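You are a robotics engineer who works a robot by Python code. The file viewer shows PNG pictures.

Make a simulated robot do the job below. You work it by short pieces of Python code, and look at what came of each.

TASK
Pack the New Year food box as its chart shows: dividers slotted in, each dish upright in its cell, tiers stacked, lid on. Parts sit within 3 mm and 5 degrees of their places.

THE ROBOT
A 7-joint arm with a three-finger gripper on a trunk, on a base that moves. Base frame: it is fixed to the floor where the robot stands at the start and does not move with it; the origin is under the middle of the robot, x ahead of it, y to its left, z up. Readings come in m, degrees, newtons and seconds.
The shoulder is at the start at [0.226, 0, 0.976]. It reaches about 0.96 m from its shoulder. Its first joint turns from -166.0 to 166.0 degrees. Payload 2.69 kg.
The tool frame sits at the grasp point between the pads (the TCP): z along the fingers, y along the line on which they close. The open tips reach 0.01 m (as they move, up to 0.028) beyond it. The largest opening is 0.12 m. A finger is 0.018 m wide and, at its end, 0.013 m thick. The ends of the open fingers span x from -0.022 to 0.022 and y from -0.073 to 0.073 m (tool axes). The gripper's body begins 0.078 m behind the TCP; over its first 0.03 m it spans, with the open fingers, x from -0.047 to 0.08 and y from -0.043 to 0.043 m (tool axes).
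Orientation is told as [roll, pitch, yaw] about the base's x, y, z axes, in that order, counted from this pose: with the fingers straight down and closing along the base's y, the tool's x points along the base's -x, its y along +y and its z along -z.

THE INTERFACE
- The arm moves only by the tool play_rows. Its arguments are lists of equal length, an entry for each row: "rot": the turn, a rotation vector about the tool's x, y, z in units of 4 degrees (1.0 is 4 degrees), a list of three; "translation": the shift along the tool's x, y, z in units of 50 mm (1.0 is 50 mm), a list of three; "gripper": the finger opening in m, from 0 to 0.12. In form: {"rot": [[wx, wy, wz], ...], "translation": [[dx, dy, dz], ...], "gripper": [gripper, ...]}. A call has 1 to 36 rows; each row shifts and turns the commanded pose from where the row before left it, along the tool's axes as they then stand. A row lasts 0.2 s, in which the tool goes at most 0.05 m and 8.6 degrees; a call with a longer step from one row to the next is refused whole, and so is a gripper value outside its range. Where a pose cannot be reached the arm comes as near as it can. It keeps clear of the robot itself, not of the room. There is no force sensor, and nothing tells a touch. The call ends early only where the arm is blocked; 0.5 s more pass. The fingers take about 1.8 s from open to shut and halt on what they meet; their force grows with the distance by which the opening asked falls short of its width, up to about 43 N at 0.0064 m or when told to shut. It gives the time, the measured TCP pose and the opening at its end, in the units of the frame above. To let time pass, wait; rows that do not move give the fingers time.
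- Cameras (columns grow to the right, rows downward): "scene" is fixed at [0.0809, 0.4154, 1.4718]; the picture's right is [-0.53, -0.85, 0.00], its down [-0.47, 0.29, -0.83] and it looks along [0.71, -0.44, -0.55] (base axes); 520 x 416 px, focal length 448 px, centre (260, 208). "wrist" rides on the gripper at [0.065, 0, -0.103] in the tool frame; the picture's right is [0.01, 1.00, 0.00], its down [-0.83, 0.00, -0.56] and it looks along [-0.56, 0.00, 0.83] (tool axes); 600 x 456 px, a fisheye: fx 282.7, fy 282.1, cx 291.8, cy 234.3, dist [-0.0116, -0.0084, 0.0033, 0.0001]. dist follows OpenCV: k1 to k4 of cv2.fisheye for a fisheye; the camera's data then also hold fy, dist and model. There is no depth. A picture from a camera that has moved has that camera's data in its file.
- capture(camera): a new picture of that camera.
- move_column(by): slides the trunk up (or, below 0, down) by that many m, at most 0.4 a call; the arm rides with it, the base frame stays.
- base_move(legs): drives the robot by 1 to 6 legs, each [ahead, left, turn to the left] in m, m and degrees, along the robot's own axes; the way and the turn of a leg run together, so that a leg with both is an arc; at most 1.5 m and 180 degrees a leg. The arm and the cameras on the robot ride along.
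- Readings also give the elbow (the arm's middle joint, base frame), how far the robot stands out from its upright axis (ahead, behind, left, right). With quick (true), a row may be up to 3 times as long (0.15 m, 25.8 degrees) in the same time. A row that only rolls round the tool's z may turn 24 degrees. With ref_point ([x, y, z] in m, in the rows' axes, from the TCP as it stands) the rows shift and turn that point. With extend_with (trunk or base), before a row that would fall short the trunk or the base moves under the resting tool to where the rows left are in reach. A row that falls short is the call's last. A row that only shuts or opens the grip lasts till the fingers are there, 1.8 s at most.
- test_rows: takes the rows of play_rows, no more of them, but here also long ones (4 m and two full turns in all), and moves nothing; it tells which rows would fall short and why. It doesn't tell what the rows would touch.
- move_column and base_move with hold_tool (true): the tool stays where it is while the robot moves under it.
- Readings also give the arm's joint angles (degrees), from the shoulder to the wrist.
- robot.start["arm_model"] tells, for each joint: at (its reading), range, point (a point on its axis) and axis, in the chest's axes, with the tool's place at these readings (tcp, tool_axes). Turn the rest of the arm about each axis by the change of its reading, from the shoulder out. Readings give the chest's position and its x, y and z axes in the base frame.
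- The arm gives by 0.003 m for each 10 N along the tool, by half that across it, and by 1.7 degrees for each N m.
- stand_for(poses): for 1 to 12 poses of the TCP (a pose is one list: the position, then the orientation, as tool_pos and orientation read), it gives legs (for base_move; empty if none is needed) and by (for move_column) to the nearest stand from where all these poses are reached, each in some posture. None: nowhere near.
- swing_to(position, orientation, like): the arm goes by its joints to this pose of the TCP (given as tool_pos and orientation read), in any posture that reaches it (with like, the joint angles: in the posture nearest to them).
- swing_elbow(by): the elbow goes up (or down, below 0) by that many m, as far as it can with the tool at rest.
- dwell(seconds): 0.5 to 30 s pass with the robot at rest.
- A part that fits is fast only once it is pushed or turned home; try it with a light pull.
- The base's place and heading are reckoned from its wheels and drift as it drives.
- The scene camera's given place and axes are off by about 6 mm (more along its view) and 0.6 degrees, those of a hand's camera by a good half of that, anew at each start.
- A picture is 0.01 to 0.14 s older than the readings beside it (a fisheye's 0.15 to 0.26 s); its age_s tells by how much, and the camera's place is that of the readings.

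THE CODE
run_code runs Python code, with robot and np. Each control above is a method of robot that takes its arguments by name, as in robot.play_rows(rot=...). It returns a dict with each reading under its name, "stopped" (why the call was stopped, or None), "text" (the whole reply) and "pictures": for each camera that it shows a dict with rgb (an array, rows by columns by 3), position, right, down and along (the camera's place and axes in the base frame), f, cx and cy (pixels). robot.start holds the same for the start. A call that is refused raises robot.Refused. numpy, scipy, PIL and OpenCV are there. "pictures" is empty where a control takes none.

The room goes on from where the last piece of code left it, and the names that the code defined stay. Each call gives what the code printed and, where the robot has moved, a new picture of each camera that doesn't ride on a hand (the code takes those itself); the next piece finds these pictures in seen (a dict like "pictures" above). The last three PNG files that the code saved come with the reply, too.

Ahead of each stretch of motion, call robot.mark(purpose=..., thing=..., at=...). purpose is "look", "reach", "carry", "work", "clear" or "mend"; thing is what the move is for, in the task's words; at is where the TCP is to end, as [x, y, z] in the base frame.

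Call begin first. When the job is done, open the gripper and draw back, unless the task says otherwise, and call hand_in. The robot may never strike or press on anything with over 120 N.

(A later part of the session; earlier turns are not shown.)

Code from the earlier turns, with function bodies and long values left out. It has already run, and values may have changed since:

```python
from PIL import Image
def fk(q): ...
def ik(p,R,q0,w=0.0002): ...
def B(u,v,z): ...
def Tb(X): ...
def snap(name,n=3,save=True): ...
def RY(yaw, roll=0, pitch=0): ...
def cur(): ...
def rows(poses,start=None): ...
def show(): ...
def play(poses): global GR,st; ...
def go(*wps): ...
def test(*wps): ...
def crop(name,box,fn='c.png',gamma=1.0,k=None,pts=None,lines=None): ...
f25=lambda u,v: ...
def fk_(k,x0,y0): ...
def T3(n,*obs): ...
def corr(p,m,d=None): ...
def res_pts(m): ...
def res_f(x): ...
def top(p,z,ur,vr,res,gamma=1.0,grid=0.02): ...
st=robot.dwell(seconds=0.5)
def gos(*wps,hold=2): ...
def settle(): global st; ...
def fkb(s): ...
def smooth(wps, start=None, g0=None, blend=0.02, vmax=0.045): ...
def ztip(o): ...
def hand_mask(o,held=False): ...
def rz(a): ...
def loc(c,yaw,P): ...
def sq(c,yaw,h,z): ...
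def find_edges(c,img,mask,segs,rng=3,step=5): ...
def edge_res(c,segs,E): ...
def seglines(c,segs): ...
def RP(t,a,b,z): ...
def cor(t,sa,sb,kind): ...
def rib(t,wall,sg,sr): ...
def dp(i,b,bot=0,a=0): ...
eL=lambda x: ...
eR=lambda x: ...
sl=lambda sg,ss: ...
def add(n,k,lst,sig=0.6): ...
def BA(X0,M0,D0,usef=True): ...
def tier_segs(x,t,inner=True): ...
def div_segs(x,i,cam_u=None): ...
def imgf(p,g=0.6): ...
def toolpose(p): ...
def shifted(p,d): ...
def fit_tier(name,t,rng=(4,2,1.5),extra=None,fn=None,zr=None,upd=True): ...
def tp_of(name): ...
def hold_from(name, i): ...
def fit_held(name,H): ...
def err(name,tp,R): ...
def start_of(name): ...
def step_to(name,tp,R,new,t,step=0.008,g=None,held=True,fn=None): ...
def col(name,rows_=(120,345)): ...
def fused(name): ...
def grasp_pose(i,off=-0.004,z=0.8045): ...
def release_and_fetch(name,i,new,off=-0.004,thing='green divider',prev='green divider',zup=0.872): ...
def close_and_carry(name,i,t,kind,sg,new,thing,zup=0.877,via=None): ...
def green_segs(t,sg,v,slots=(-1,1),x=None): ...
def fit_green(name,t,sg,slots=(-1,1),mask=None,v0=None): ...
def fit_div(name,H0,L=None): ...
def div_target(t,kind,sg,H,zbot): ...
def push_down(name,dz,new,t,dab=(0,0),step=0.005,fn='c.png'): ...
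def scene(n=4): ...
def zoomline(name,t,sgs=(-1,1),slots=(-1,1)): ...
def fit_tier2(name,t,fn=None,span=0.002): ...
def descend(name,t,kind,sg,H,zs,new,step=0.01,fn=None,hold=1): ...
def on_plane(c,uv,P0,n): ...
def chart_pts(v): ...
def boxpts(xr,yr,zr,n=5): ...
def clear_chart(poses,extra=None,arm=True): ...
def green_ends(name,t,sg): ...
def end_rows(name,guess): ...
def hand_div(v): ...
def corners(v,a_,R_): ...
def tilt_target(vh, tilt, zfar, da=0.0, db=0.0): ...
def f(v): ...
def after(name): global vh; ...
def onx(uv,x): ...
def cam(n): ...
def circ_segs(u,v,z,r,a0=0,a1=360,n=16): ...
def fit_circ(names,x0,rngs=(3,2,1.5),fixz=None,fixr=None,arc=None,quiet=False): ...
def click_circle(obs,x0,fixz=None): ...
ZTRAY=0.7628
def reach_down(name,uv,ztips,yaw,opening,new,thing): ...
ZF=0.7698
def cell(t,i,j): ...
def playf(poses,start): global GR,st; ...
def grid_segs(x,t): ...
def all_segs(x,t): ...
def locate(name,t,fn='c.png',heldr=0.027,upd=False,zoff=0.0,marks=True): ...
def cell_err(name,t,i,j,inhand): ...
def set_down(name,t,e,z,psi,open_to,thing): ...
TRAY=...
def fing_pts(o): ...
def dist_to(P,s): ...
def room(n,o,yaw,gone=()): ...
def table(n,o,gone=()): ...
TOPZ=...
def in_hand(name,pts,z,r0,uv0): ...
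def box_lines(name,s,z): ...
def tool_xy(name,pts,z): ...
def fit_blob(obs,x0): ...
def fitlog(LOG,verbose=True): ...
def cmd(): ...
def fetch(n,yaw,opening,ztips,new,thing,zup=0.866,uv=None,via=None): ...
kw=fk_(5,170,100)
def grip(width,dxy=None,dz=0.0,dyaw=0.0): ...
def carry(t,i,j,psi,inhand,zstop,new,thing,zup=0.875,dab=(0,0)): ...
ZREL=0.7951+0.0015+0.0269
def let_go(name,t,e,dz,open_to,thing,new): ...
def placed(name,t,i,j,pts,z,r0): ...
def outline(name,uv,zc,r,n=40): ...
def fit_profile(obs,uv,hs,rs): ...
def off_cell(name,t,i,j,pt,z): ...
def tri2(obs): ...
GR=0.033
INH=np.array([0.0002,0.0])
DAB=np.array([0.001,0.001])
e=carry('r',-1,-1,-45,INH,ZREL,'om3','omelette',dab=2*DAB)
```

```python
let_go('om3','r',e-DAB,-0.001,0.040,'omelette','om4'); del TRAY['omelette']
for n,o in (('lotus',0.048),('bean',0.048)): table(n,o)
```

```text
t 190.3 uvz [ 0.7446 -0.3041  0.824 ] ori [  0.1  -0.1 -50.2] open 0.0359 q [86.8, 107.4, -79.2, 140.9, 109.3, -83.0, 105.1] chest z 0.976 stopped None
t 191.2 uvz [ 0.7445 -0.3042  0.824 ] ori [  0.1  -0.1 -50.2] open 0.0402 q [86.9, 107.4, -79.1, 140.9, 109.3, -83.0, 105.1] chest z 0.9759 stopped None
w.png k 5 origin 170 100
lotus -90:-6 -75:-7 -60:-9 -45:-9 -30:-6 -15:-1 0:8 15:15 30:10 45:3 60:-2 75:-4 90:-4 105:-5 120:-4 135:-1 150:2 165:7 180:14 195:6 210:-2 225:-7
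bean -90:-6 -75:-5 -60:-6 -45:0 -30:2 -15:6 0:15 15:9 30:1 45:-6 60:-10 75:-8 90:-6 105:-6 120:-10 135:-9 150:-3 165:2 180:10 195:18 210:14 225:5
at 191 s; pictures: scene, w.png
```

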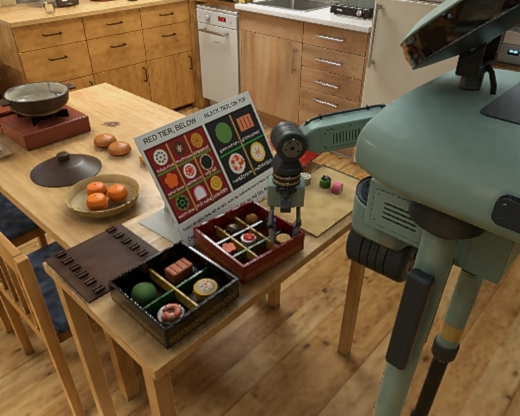

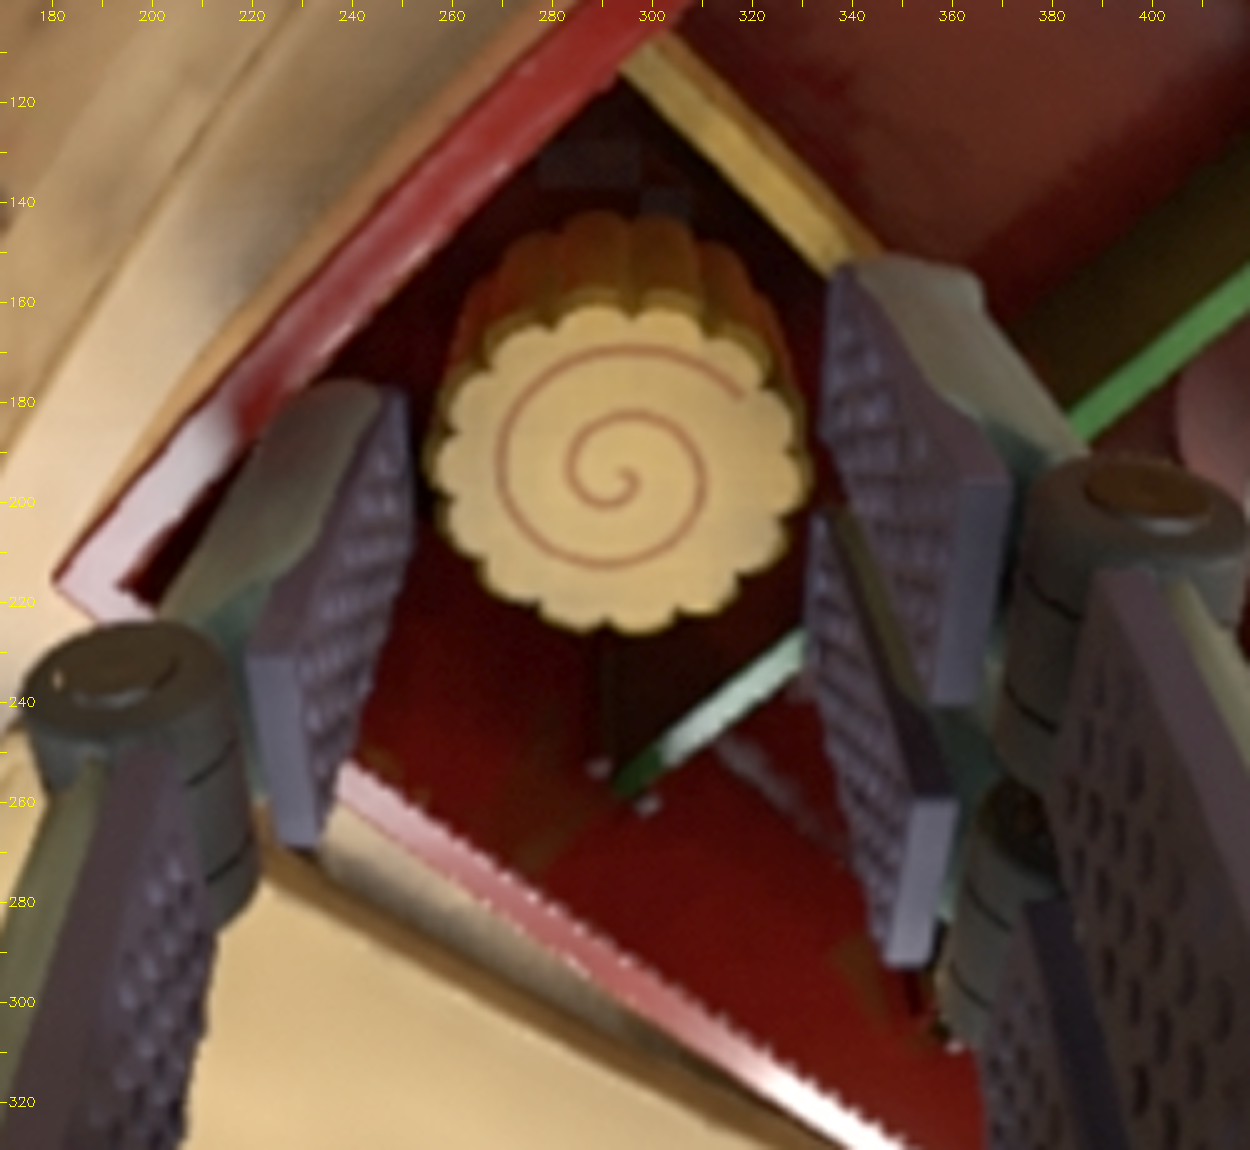

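```python
placed('om4','r',-1,-1,[(432,465),(450,388),(520,320),(595,305),(665,308),(740,350),(790,410),(808,475),(785,545),(710,612),(635,633),(565,625),(500,590),(447,530)],ZF+0.0297,0.018)
x=click_circle([('om1',[(a/2-.25,b/2-.25) for a,b in [(703,170),(720,122),(780,97),(835,117),(859,172),(840,228),(785,253),(725,227)]])],[0.8537,-0.6235,0.7885,0.018],0.7885)
x=click_circle([('om1',[(a/2-.25,b/2-.25) for a,b in [(822,375),(865,347),(905,360),(921,398),(905,448),(865,468)]])],[0.9095,-0.5933,0.7896,0.018],0.7896)
TRAY['lotus']=(0.9098,-0.5938,0.0185)
fetch('lotus',14,0.048,TOPZ['lotus']-0.006,'lo1','lotus root')
```

```text
tier r [ 0.8107 -0.2488 -5.1869] dz -0.0001 score 247/305 vs kept [-0.0005 -0.0009  0.0244]
[ 0.7443 -0.3034  0.7995  0.0178] D 35.7 rms 0.3 mm
stands off centre mm [1.2 2. ]
[ 0.854  -0.6258  0.7885  0.0181] D 36.1 rms 0.2 mm
[ 0.9105 -0.593   0.7896  0.0185] D 37.1 rms 0.6 mm
chart gap: hand 0.034 
t 194.2 uvz [ 0.9113 -0.5946  0.8095] ori [ 0.2  0.  14. ] open 0.0476 q [80.4, 93.9, -84.2, 84.1, 93.4, -96.2, -9.6] chest z 0.9754 stopped None
t 194.7 uvz [ 0.9113 -0.5946  0.8097] ori [ 0.1  0.  14. ] open 0.0476 q [80.5, 93.9, -84.1, 84.1, 93.5, -96.2, -9.6] chest z 0.9754 stopped None
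w.png k 5 origin 170 100
at 195 s; pictures: scene, w.png
```

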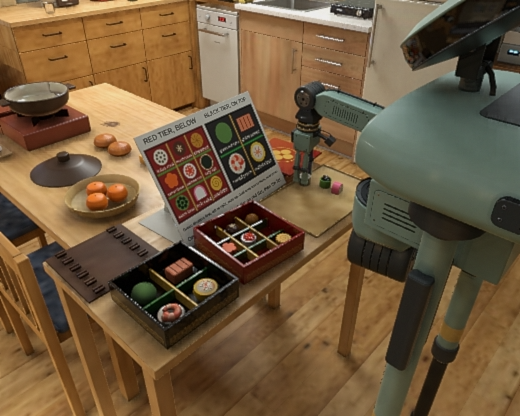

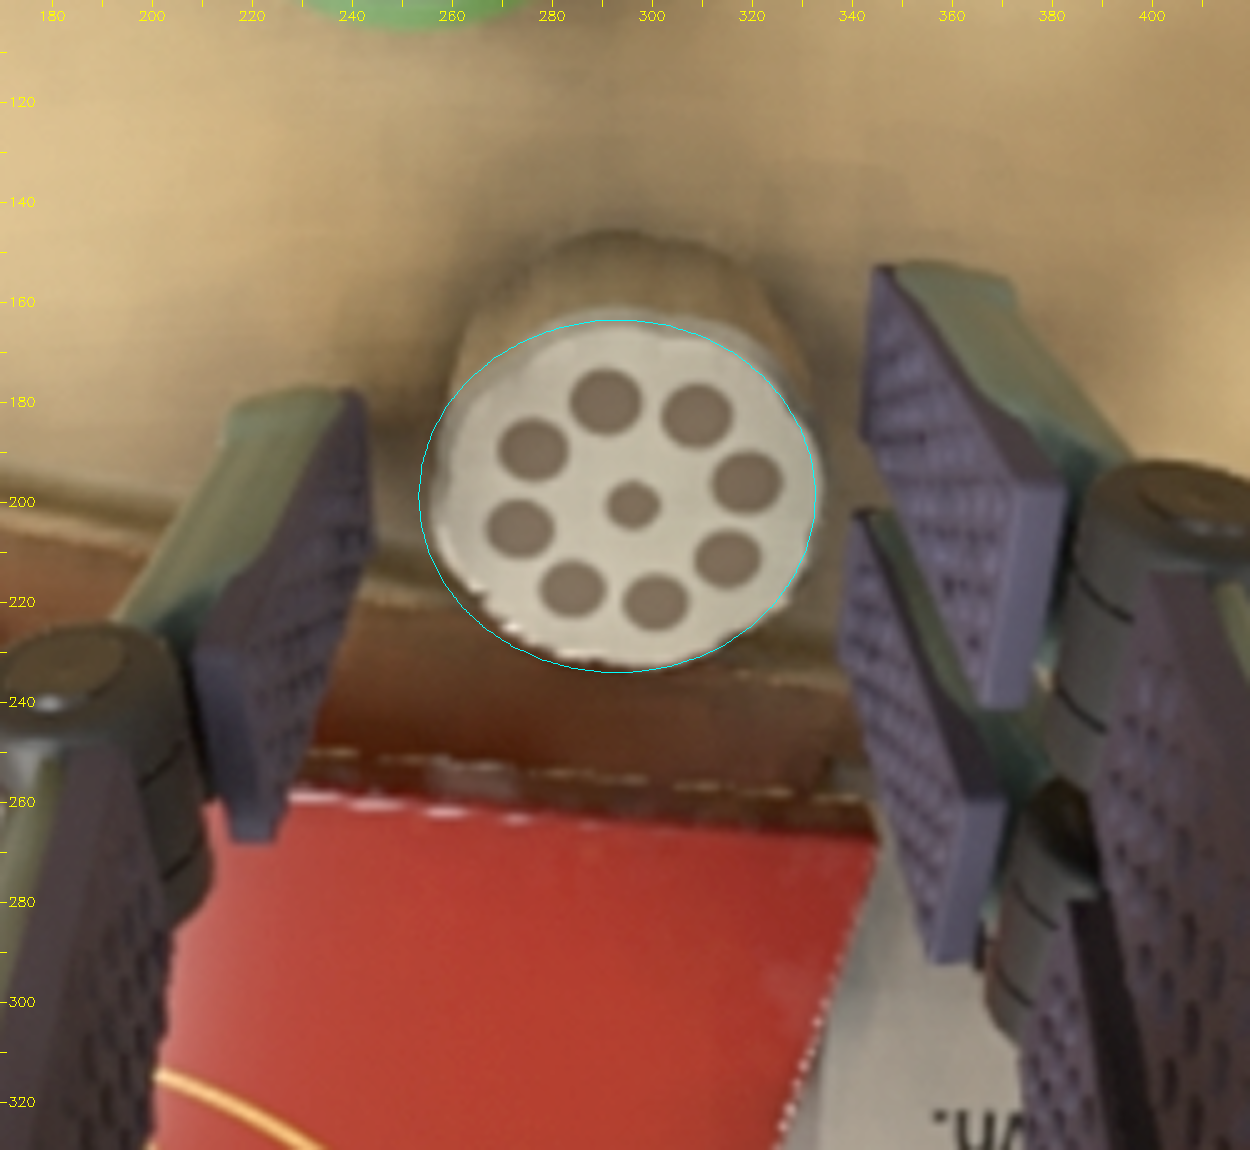

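```python
for z in (0.7896,0.7915): print((tool_xy('lo1',[(633,505)],z)*1e3).round(1))
x=click_circle([('lo1',[kw(*q) for q in [(468,335),(530,268),(615,231),(730,255),(780,315)]])],[0.91,-0.593,ZTRAY+0.001,0.018],ZTRAY+0.001)
a,R=tp_of('lo1'); print((R.T@(x[:3]-a)*1e3).round(1), a)
INH=tool_xy('lo1',[(633,505)],0.7905)[0,:2]*[1,0]
grip(0.034); snap('lo2',n=2,save=False); crop('lo2',(170,100,420,330),'w.png',0.8,k=5); assert st['opening']>0.035
DAB=np.array([-0.001,-0.001])
e=carry('r',1,1,135,INH,ZREL,'lo3','lotus root',dab=2*DAB)
```

```text
[[ 0.5  1.7 19.3]]
[[ 1.5  1.7 17.4]]
[ 0.9088 -0.5922  0.7638  0.0187] D 37.4 rms 0.3 mm
[ 0.9  1.9 45.1] [ 0.9102 -0.594   0.8089]
t 195.5 uvz [ 0.9114 -0.5946  0.8098] ori [ 0.1  0.  14. ] open 0.0359 q [80.5, 93.9, -84.1, 84.1, 93.5, -96.2, -9.6] chest z 0.9754 stopped None
w.png k 5 origin 170 100
chart gap: hand 0.015 
t 199.8 uvz [ 0.876  -0.1931  0.8245] ori [  0.1   0.  129.8] open 0.0359 q [53.3, 96.7, -80.3, 117.6, 100.5, -95.5, -64.2] chest z 0.9727 stopped None
t 200.3 uvz [ 0.876  -0.1928  0.8243] ori [  0.2   0.  129.6] open 0.0359 q [53.3, 96.6, -80.3, 117.6, 100.5, -95.5, -64.1] chest z 0.9727 stopped None
tier r [ 0.8108 -0.2482 -4.837 ] dz -0.0005 score 241/308 vs kept [-0.0004 -0.0003  0.3743]
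c.png k 3 origin 50 0
dish off the cell centre (a,b) mm [-2.  -2.1] tcp z 0.8242 ori [  0.17  -0.04 134.63]
at 200 s; pictures: scene, w.png, c.png
```

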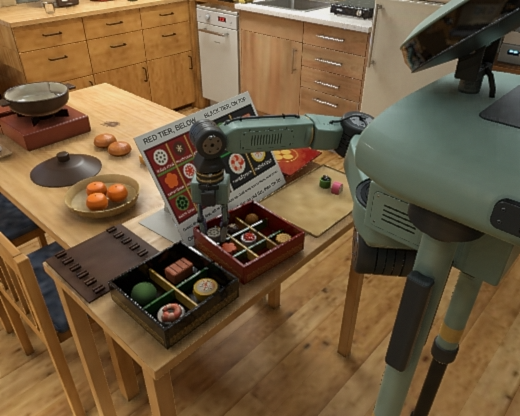

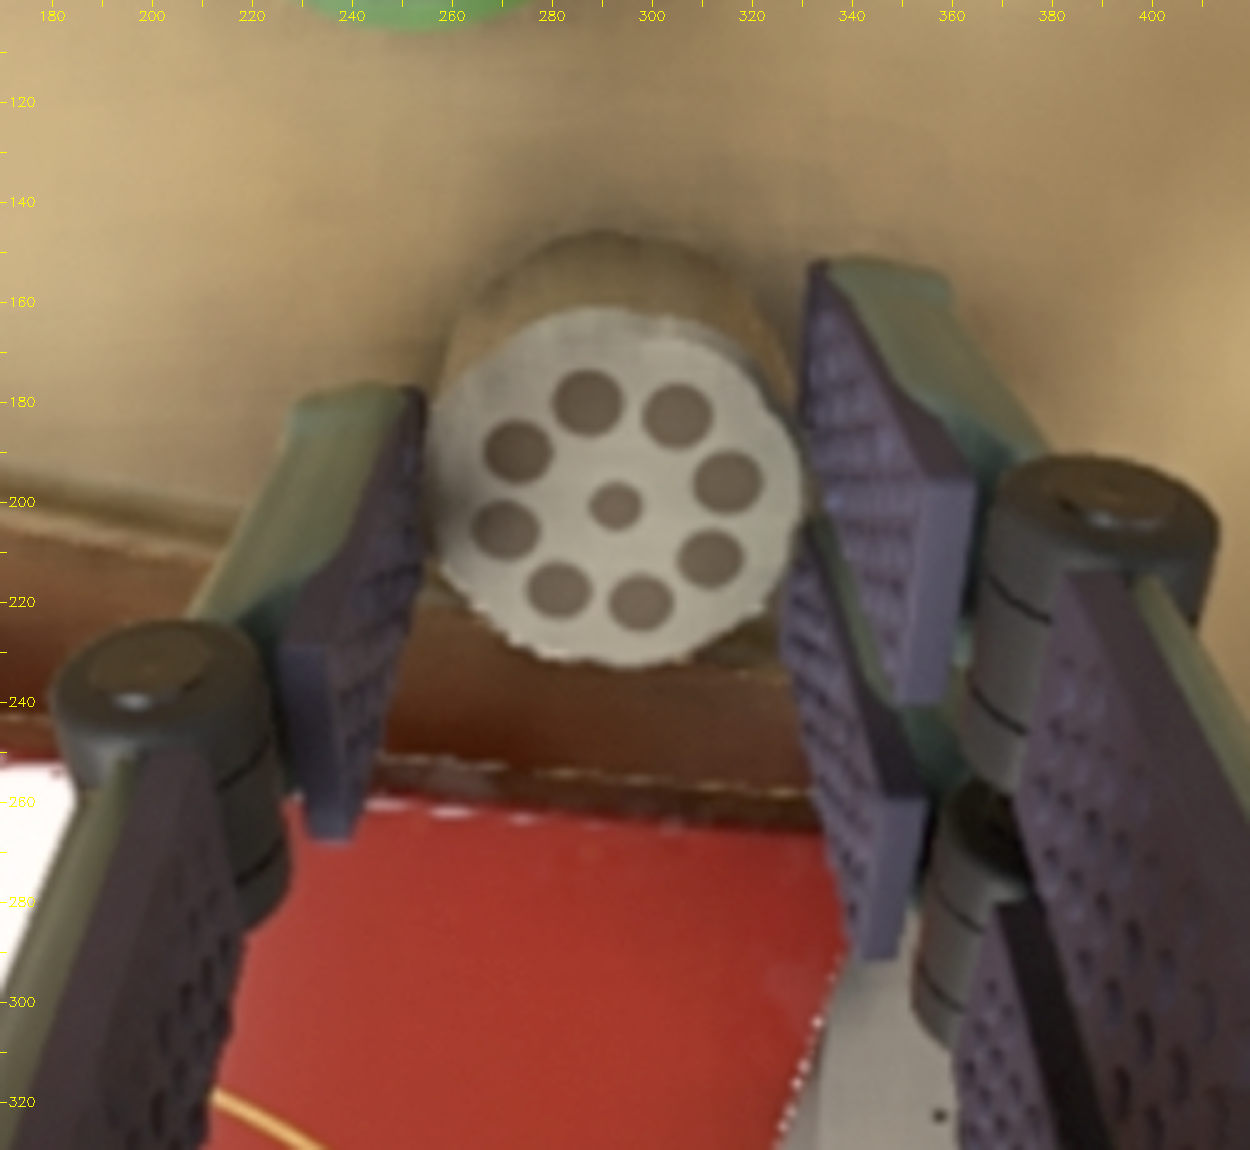

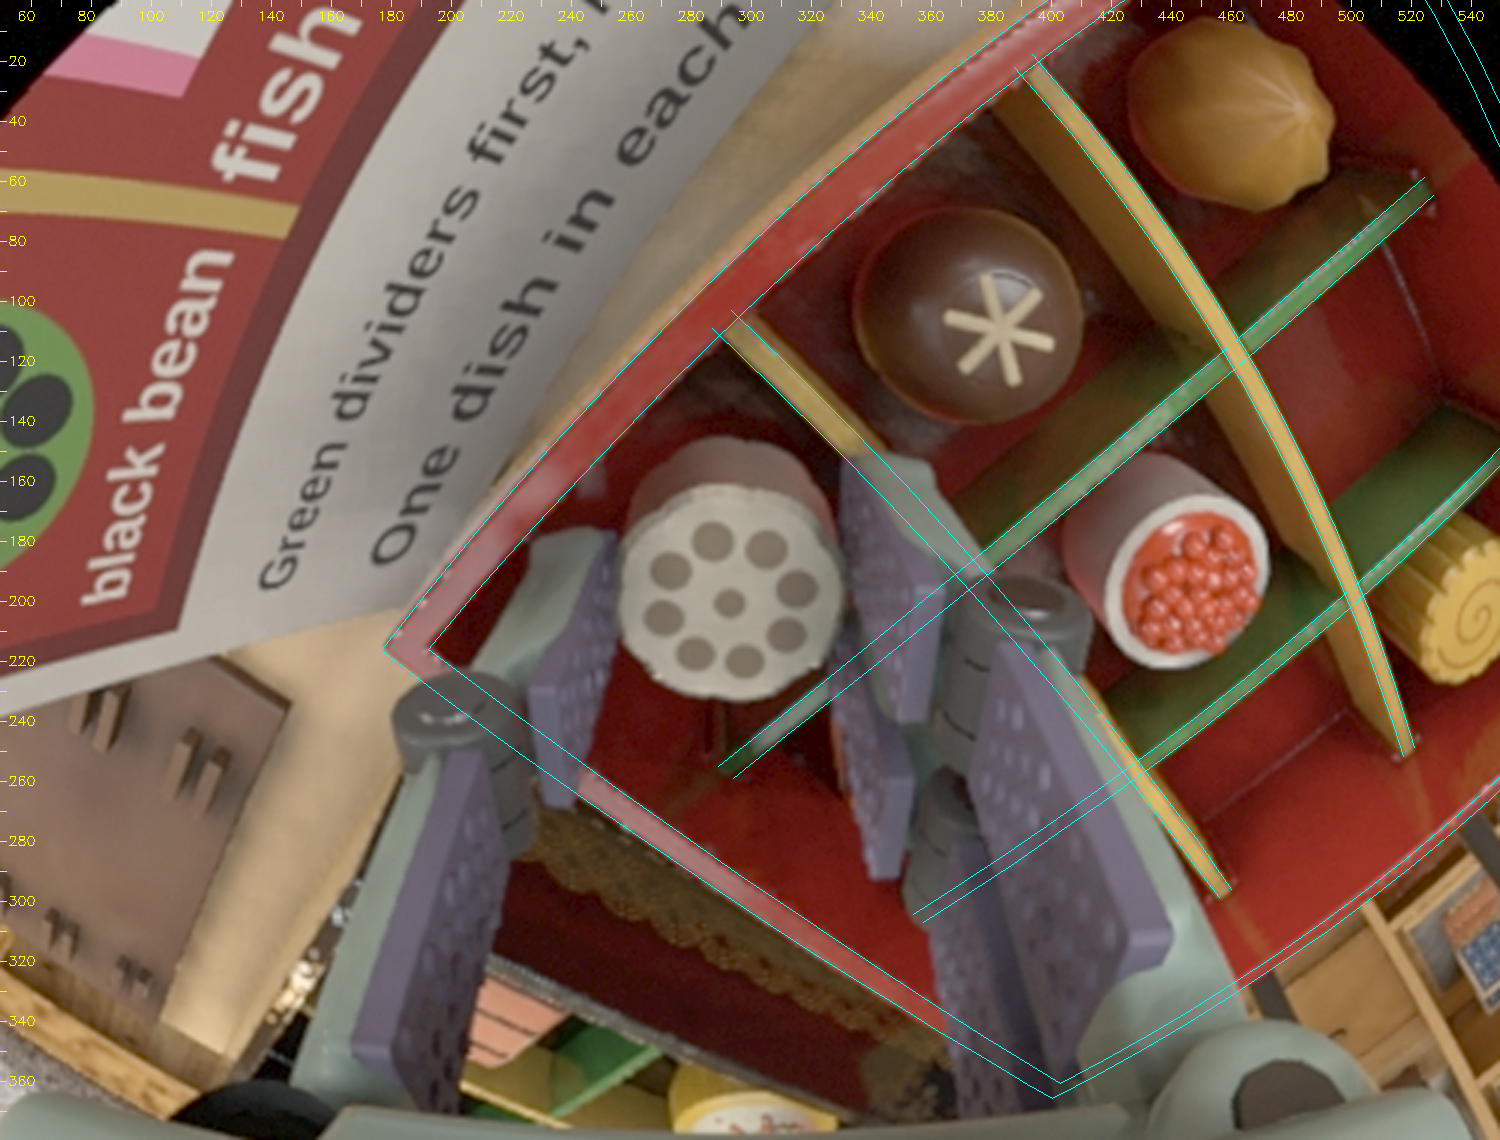

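```python
let_go('lo3','r',e-DAB,-0.001,0.040,'lotus root','lo4'); del TRAY['lotus']
TRAY['bean']=(0.8538,-0.6250,0.018)
table('bean',0.046)
print(TRAY['fish'])
```

```text
t 200.7 uvz [ 0.8767 -0.1902  0.825 ] ori [  0.3   0.  129.6] open 0.0359 q [53.2, 96.6, -80.5, 117.4, 100.4, -95.5, -64.1] chest z 0.9728 stopped None
t 201.5 uvz [ 0.8767 -0.1902  0.8249] ori [  0.3   0.  129.6] open 0.0395 q [53.1, 96.6, -80.5, 117.4, 100.4, -95.5, -64.1] chest z 0.9728 stopped None
w.png k 5 origin 170 100
bean -90:-5 -75:-4 -60:-5 -45:1 -30:9 -15:15 0:15 15:9 30:1 45:-6 60:-9 75:-8 90:-5 105:-5 120:-9 135:-8 150:-2 165:2 180:10 195:19 210:13 225:5
(0.8095, -0.6255, 0.0113, 0.018, 11.6)
at 202 s; pictures: scene, w.png
```

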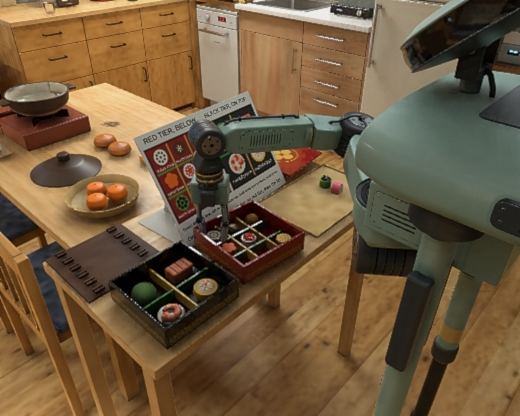

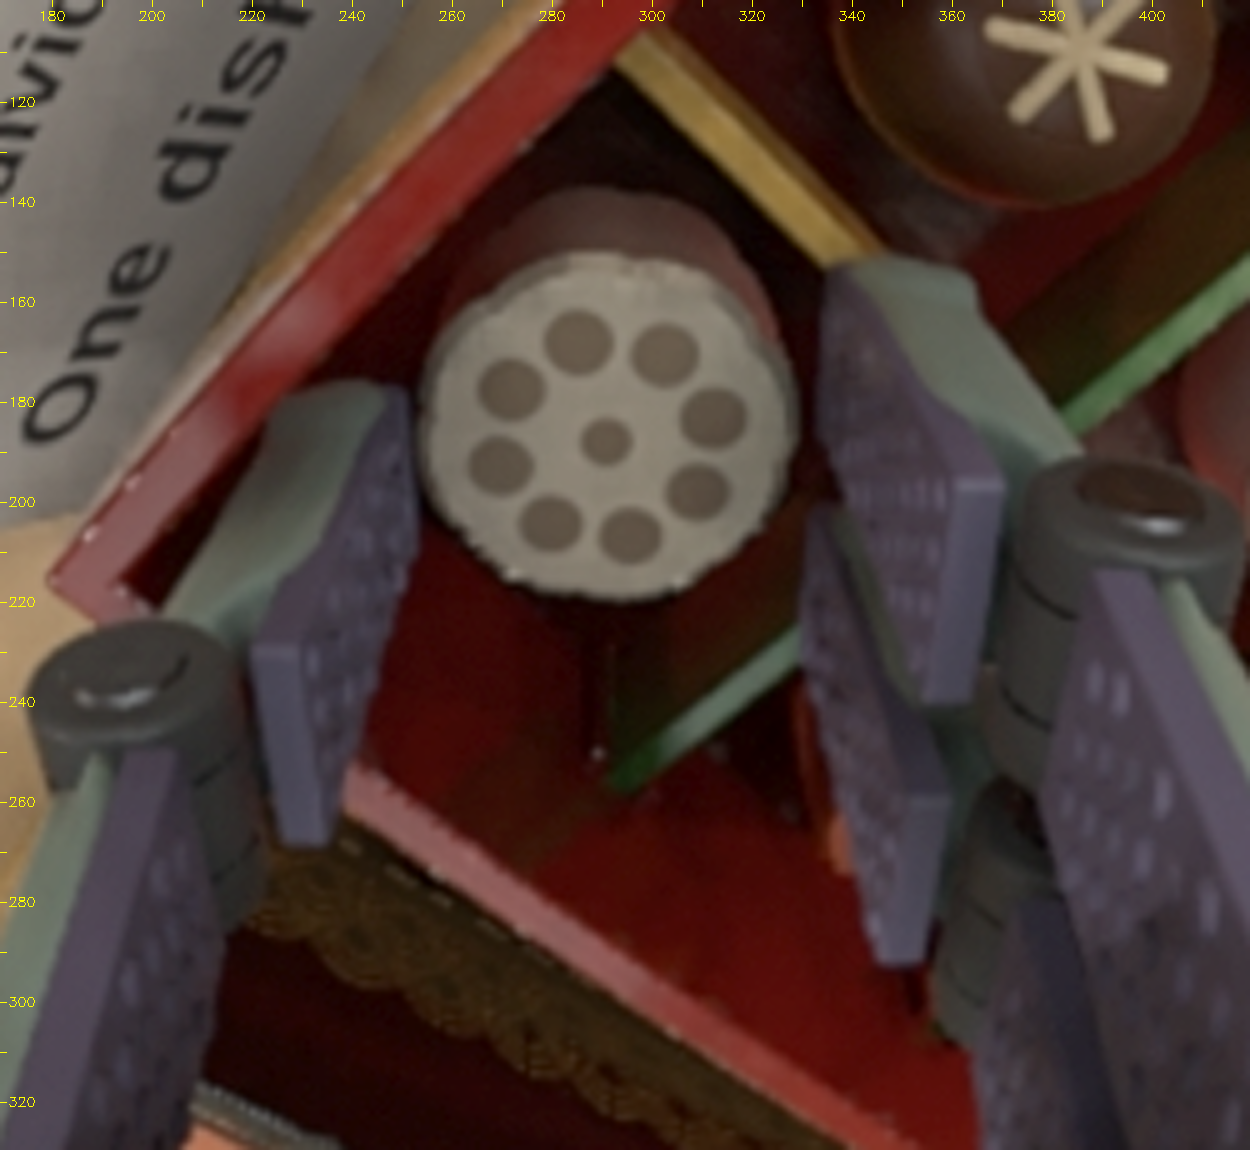

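```python
for z in (0.0268,0.028): off_cell('lo4','r',1,1,(606,442),ZF+z)
placed('lo4','r',1,1,[(458,295),(505,215),(595,186),(700,212),(760,290)],ZF+0.001,0.0187)
print((tool_xy('lo4',[(606,442)],ZF+0.0277)*1e3).round(1))
print(cell_err('lo4','r',1,1,np.zeros(2)))
```

```text
tier r [ 0.8118 -0.2476 -4.8163] dz -0.0007 score 243/305 vs kept [0.0007 0.0004 0.2641]
stands off centre mm [ 0.9 -2.7]
tier r [ 0.8118 -0.2476 -4.8163] dz -0.0007 score 243/305 vs kept [0.0007 0.0004 0.2641]
stands off centre mm [ 1.3 -3.1]
tier r [ 0.8118 -0.2476 -4.8163] dz -0.0007 score 243/305 vs kept [0.0007 0.0004 0.2641]
[ 0.8807 -0.195   0.7708  0.0176] D 35.3 rms 0.2 mm
stands off centre mm [ 1.9 -4.2]
[[ 4.  -0.8 25.9]]
dish off the cell centre (a,b) mm [-2.2 -0.7] tcp z 0.8234 ori [  0.32  -0.03 134.62]
[-0.0022 -0.0007]
at 202 s; pictures: none, as the robot has not moved
```

```python
s0=cmd(); p,R=s0
p1=p+R@[0.0013,0,0.0011]; p2=p1+R@[-0.0028,0,0]
robot.mark(purpose='mend',thing='lotus root',at=p2.tolist())
playf([(p1,R,GR),(p1,R,GR),(p1,R,GR),(p1,R,0.0345),(p2,R,0.0345),(p2,R,0.0345)],s0)
snap('lo5',n=3,save=False); crop('lo5',(170,100,420,330),'w.png',0.7,k=5)
```

```text
t 207.6 uvz [ 0.8755 -0.1904  0.827 ] ori [ -0.3   0.2 129.7] open 0.0348 q [53.2, 96.5, -80.2, 117.9, 100.1, -95.4, -63.7] chest z 0.9728 stopped None
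w.png k 5 origin 170 100
at 208 s; pictures: scene, w.png
```

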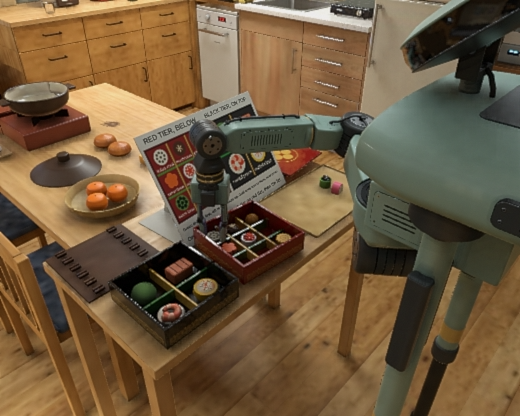

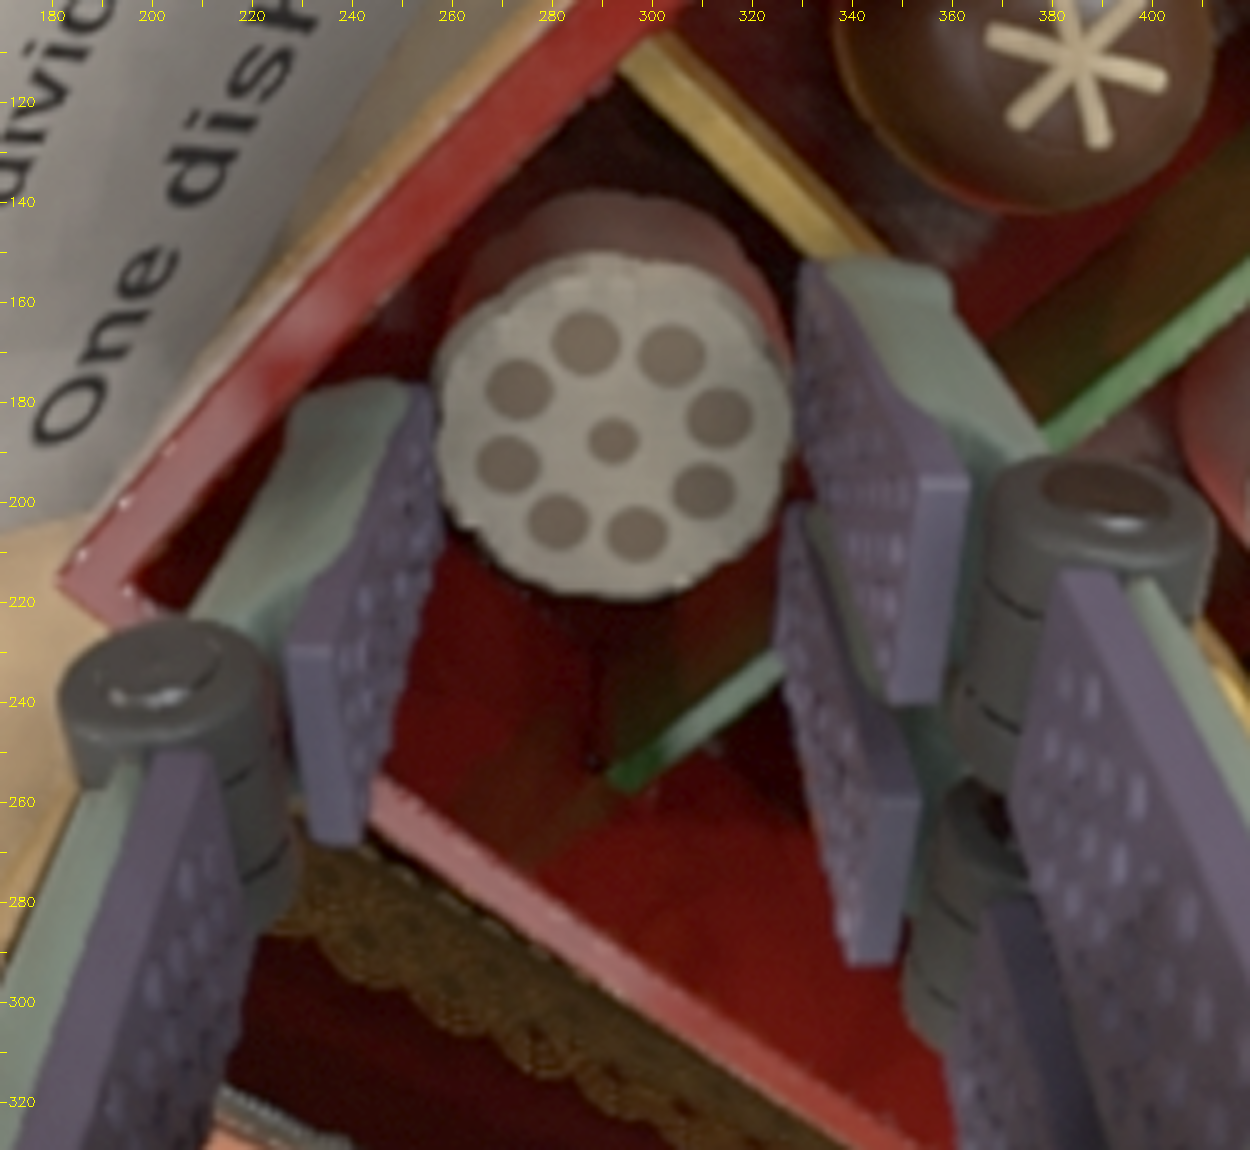

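```python
snap('lo6',n=3,save=False)
off_cell('lo6','r',1,1,(612,441),ZF+0.0277)
print(cell_err('lo6','r',1,1,np.zeros(2)))
print(Tb(cmd()[0]), Tb(p2))
crop('lo6',(170,100,420,330),'w.png',0.7,k=5)
```

```text
tier r [ 0.8102 -0.247  -4.826 ] dz -0.0004 score 244/303 vs kept [-0.0009  0.001   0.2543]
stands off centre mm [ 1.3 -3.4]
dish off the cell centre (a,b) mm [-1.4 -1. ] tcp z 0.8245 ori [ -0.14   0.2  134.62]
[-0.0014 -0.001 ]
[ 0.8762 -0.1903  0.8221] [ 0.8762 -0.1903  0.8219]
w.png k 5 origin 170 100
at 208 s; pictures: w.png
```

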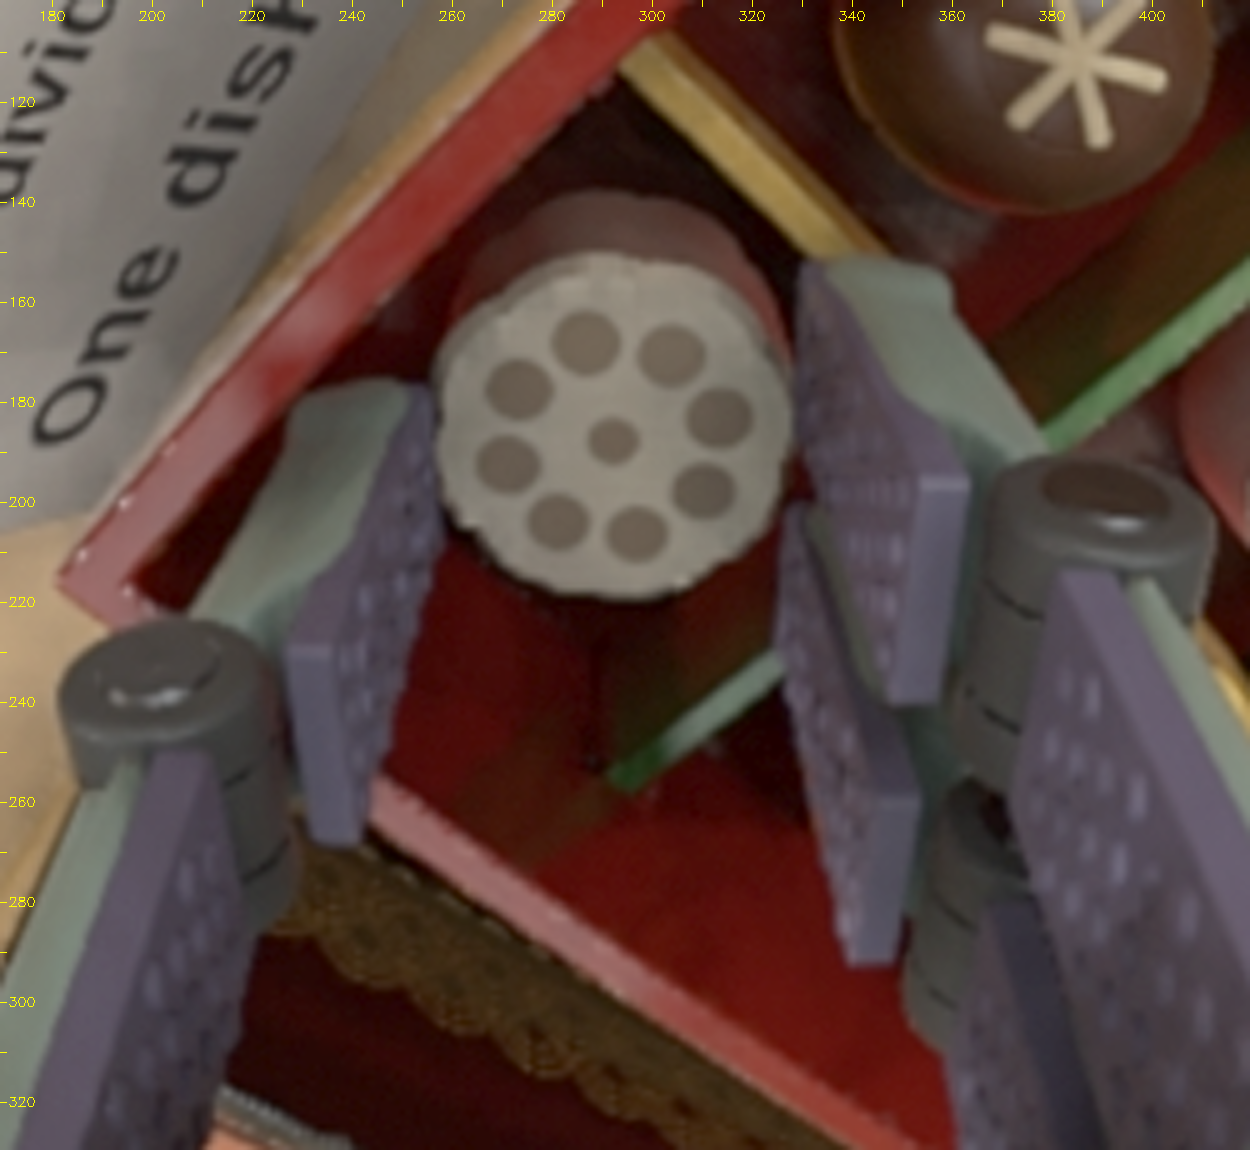

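```python
s0=cmd(); p,R=s0
p1=p+[0,0,0.003]; p2=p1+R@[-0.0015,0,0]
robot.mark(purpose='mend',thing='lotus root',at=p2.tolist())
playf([(p1,R,GR),(p2,R,GR),(p2,R,GR)],s0)
snap('lo7',n=3,save=False); crop('lo7',(170,100,420,330),'w.png',0.7,k=5)
locate('lo7','r',heldr=0.02,fn=None); print(cell_err('lo7','r',1,1,np.zeros(2)))
```

```text
t 208.3 uvz [ 0.8757 -0.189   0.8253] ori [ -0.1  -0.1 129.7] open 0.0344 q [53.1, 96.5, -80.1, 117.9, 100.4, -95.5, -63.5] chest z 0.9727 stopped None
w.png k 5 origin 170 100
tier r [ 0.8113 -0.2471 -4.7858] dz -0.0016 score 244/306 vs kept [0.0002 0.001  0.2946]
dish off the cell centre (a,b) mm [-3.3  1.5] tcp z 0.8252 ori [ -0.11  -0.07 134.63]
[-0.0033  0.0015]
at 208 s; pictures: scene, w.png
```

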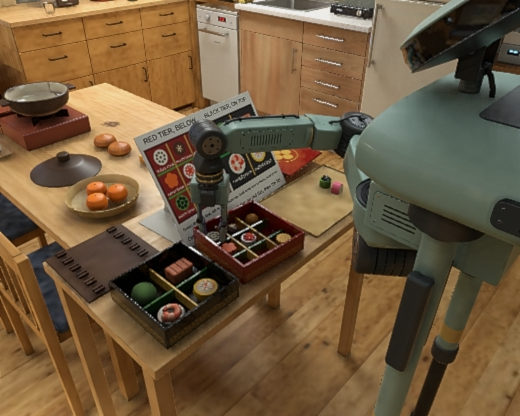

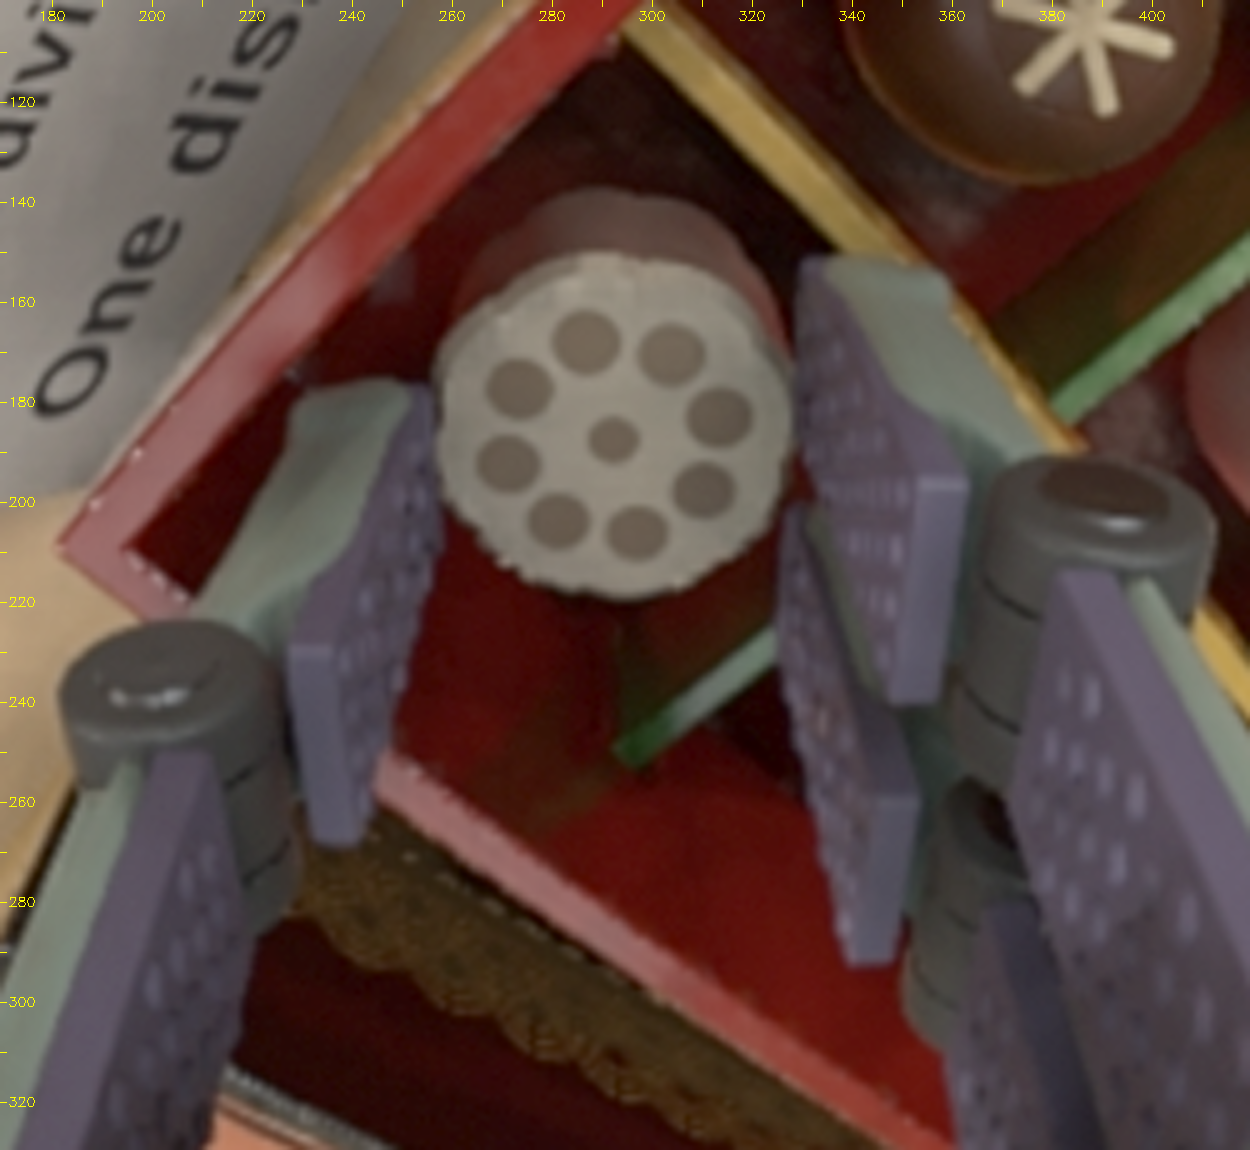

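```python
A=np.array(st['chest axes']).T; cp=np.array(st['chest position'])
print([ (j['range']) for j in robot.start['arm_model']['joints']] if 'joints' in robot.start['arm_model'] else robot.start['arm_model'].keys())
q0=np.array([84,95,-85,90,96,-94,-160.])
for y in (160,170,175,180):
    q,e_=ik(A.T@(B(0.8538,-0.625,0.809)-cp),A.T@RY(y),q0); print(y,np.round(q,1),e_, 'room %.1f'%(room('bean',0.045,y)[0]*1e3))
im=top(cam('om1'),0.783,(0.77,0.89),(-0.69,-0.56),0.00015,0.8); Image.fromarray(im).save('c.png')
crop('lo1',(100,0,450,140),'w.png',0.8,k=4)
```

```text
dict_keys(['at', 'range', 'point', 'axis', 'slides', 'tcp', 'tool_axes'])
160 [  89.5   95.6  -85.2   89.7   95.6  -94.8 -159.1] 7.57309083403745e-06 room 1.7
170 [  89.5   95.4  -85.    89.7   95.4  -95.  -169.1] 2.4365147695182427e-05 room 4.7
175 [  89.    90.7  -80.3   90.3   90.1  -99.6 -172. ] 0.027284620689987143 room 7.4
180 [  89.6   92.3  -81.9   92.3   90.   -97.7 -172. ] 0.10249872014478677 room 10.1
w.png k 4 origin 100 0
at 208 s; pictures: c.png, w.png
```

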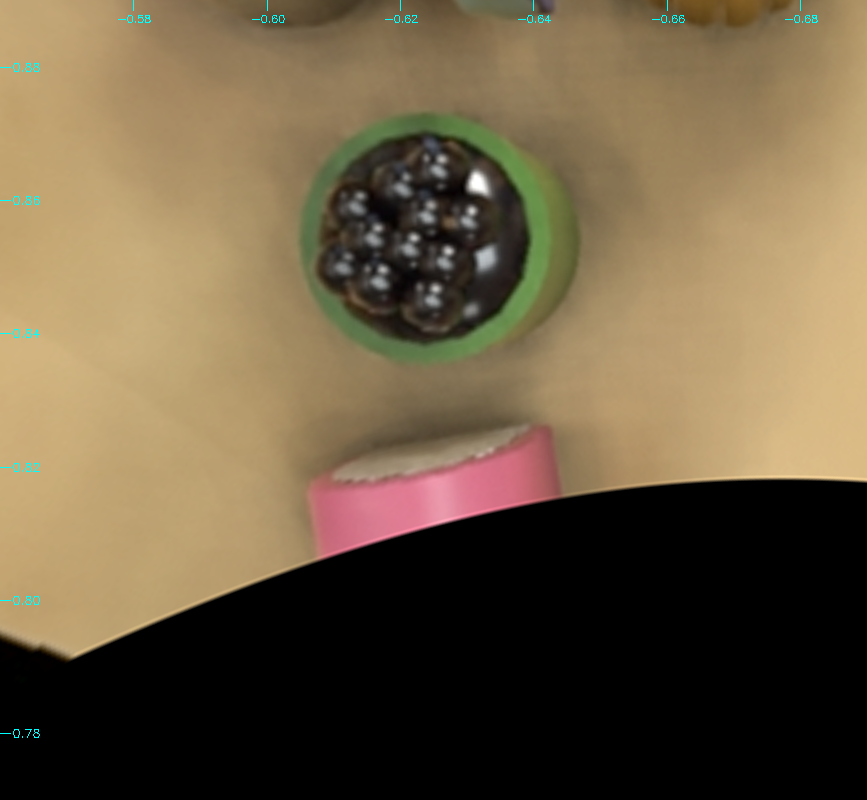

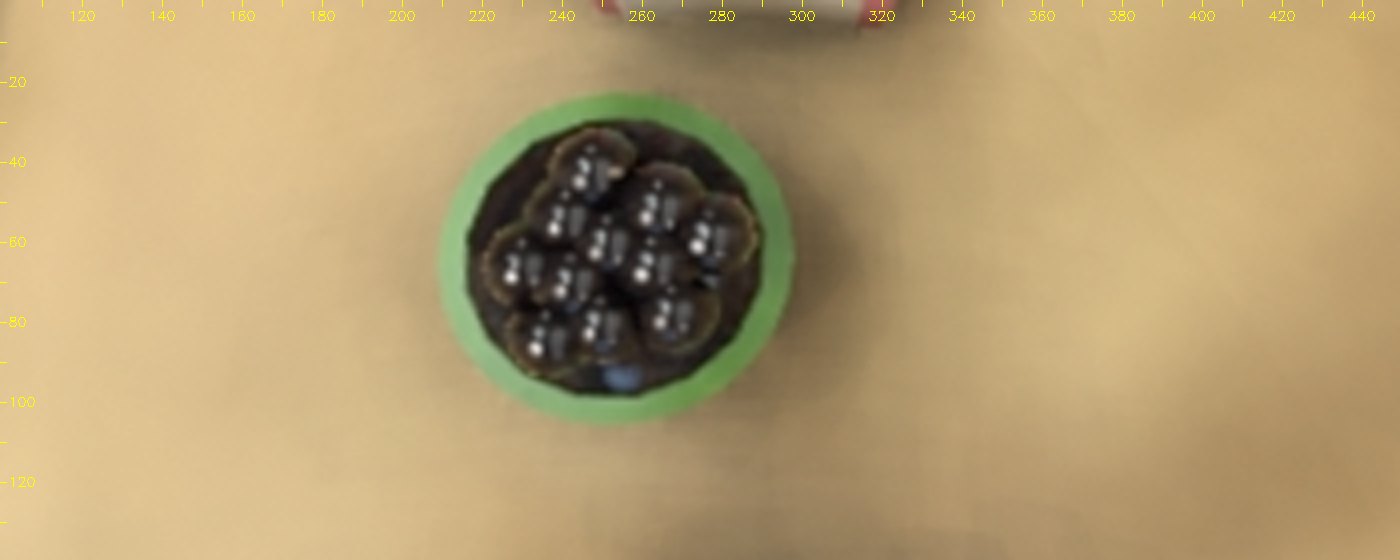

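```python
s0=cmd(); p,R=s0
robot.mark(purpose='clear',thing='lotus root',at=[p[0],p[1],0.866]); playf([(p,R,0.038)],s0)
snap('lo8',n=2,save=False); crop('lo8',(170,100,420,330),'c.png',0.8,k=5)
fetch('bean',168,0.045,TOPZ['bean']-0.006,'be1','black bean',via=[(B(0.845,-0.26,0.868),RY(135),0.040)],uv=(0.8543,-0.625))
```

```text
t 209.0 uvz [ 0.875  -0.1884  0.8248] ori [ -0.1  -0.1 129.7] open 0.0372 q [53.1, 96.5, -80.1, 118.1, 100.4, -95.4, -63.3] chest z 0.9728 stopped None
c.png k 5 origin 170 100
chart gap: hand 0.029 
t 212.4 uvz [ 0.8552 -0.6234  0.8087] ori [  0.   -0.2 167.9] open 0.0451 q [89.0, 91.9, -81.9, 90.0, 92.0, -98.3, -166.4] chest z 0.9745 stopped None
t 212.9 uvz [ 0.8551 -0.6235  0.8088] ori [ -0.1  -0.1 167.9] open 0.0451 q [89.0, 91.9, -81.8, 90.0, 92.0, -98.3, -166.4] chest z 0.9745 stopped None
w.png k 5 origin 170 100
at 213 s; pictures: scene, c.png, w.png
```

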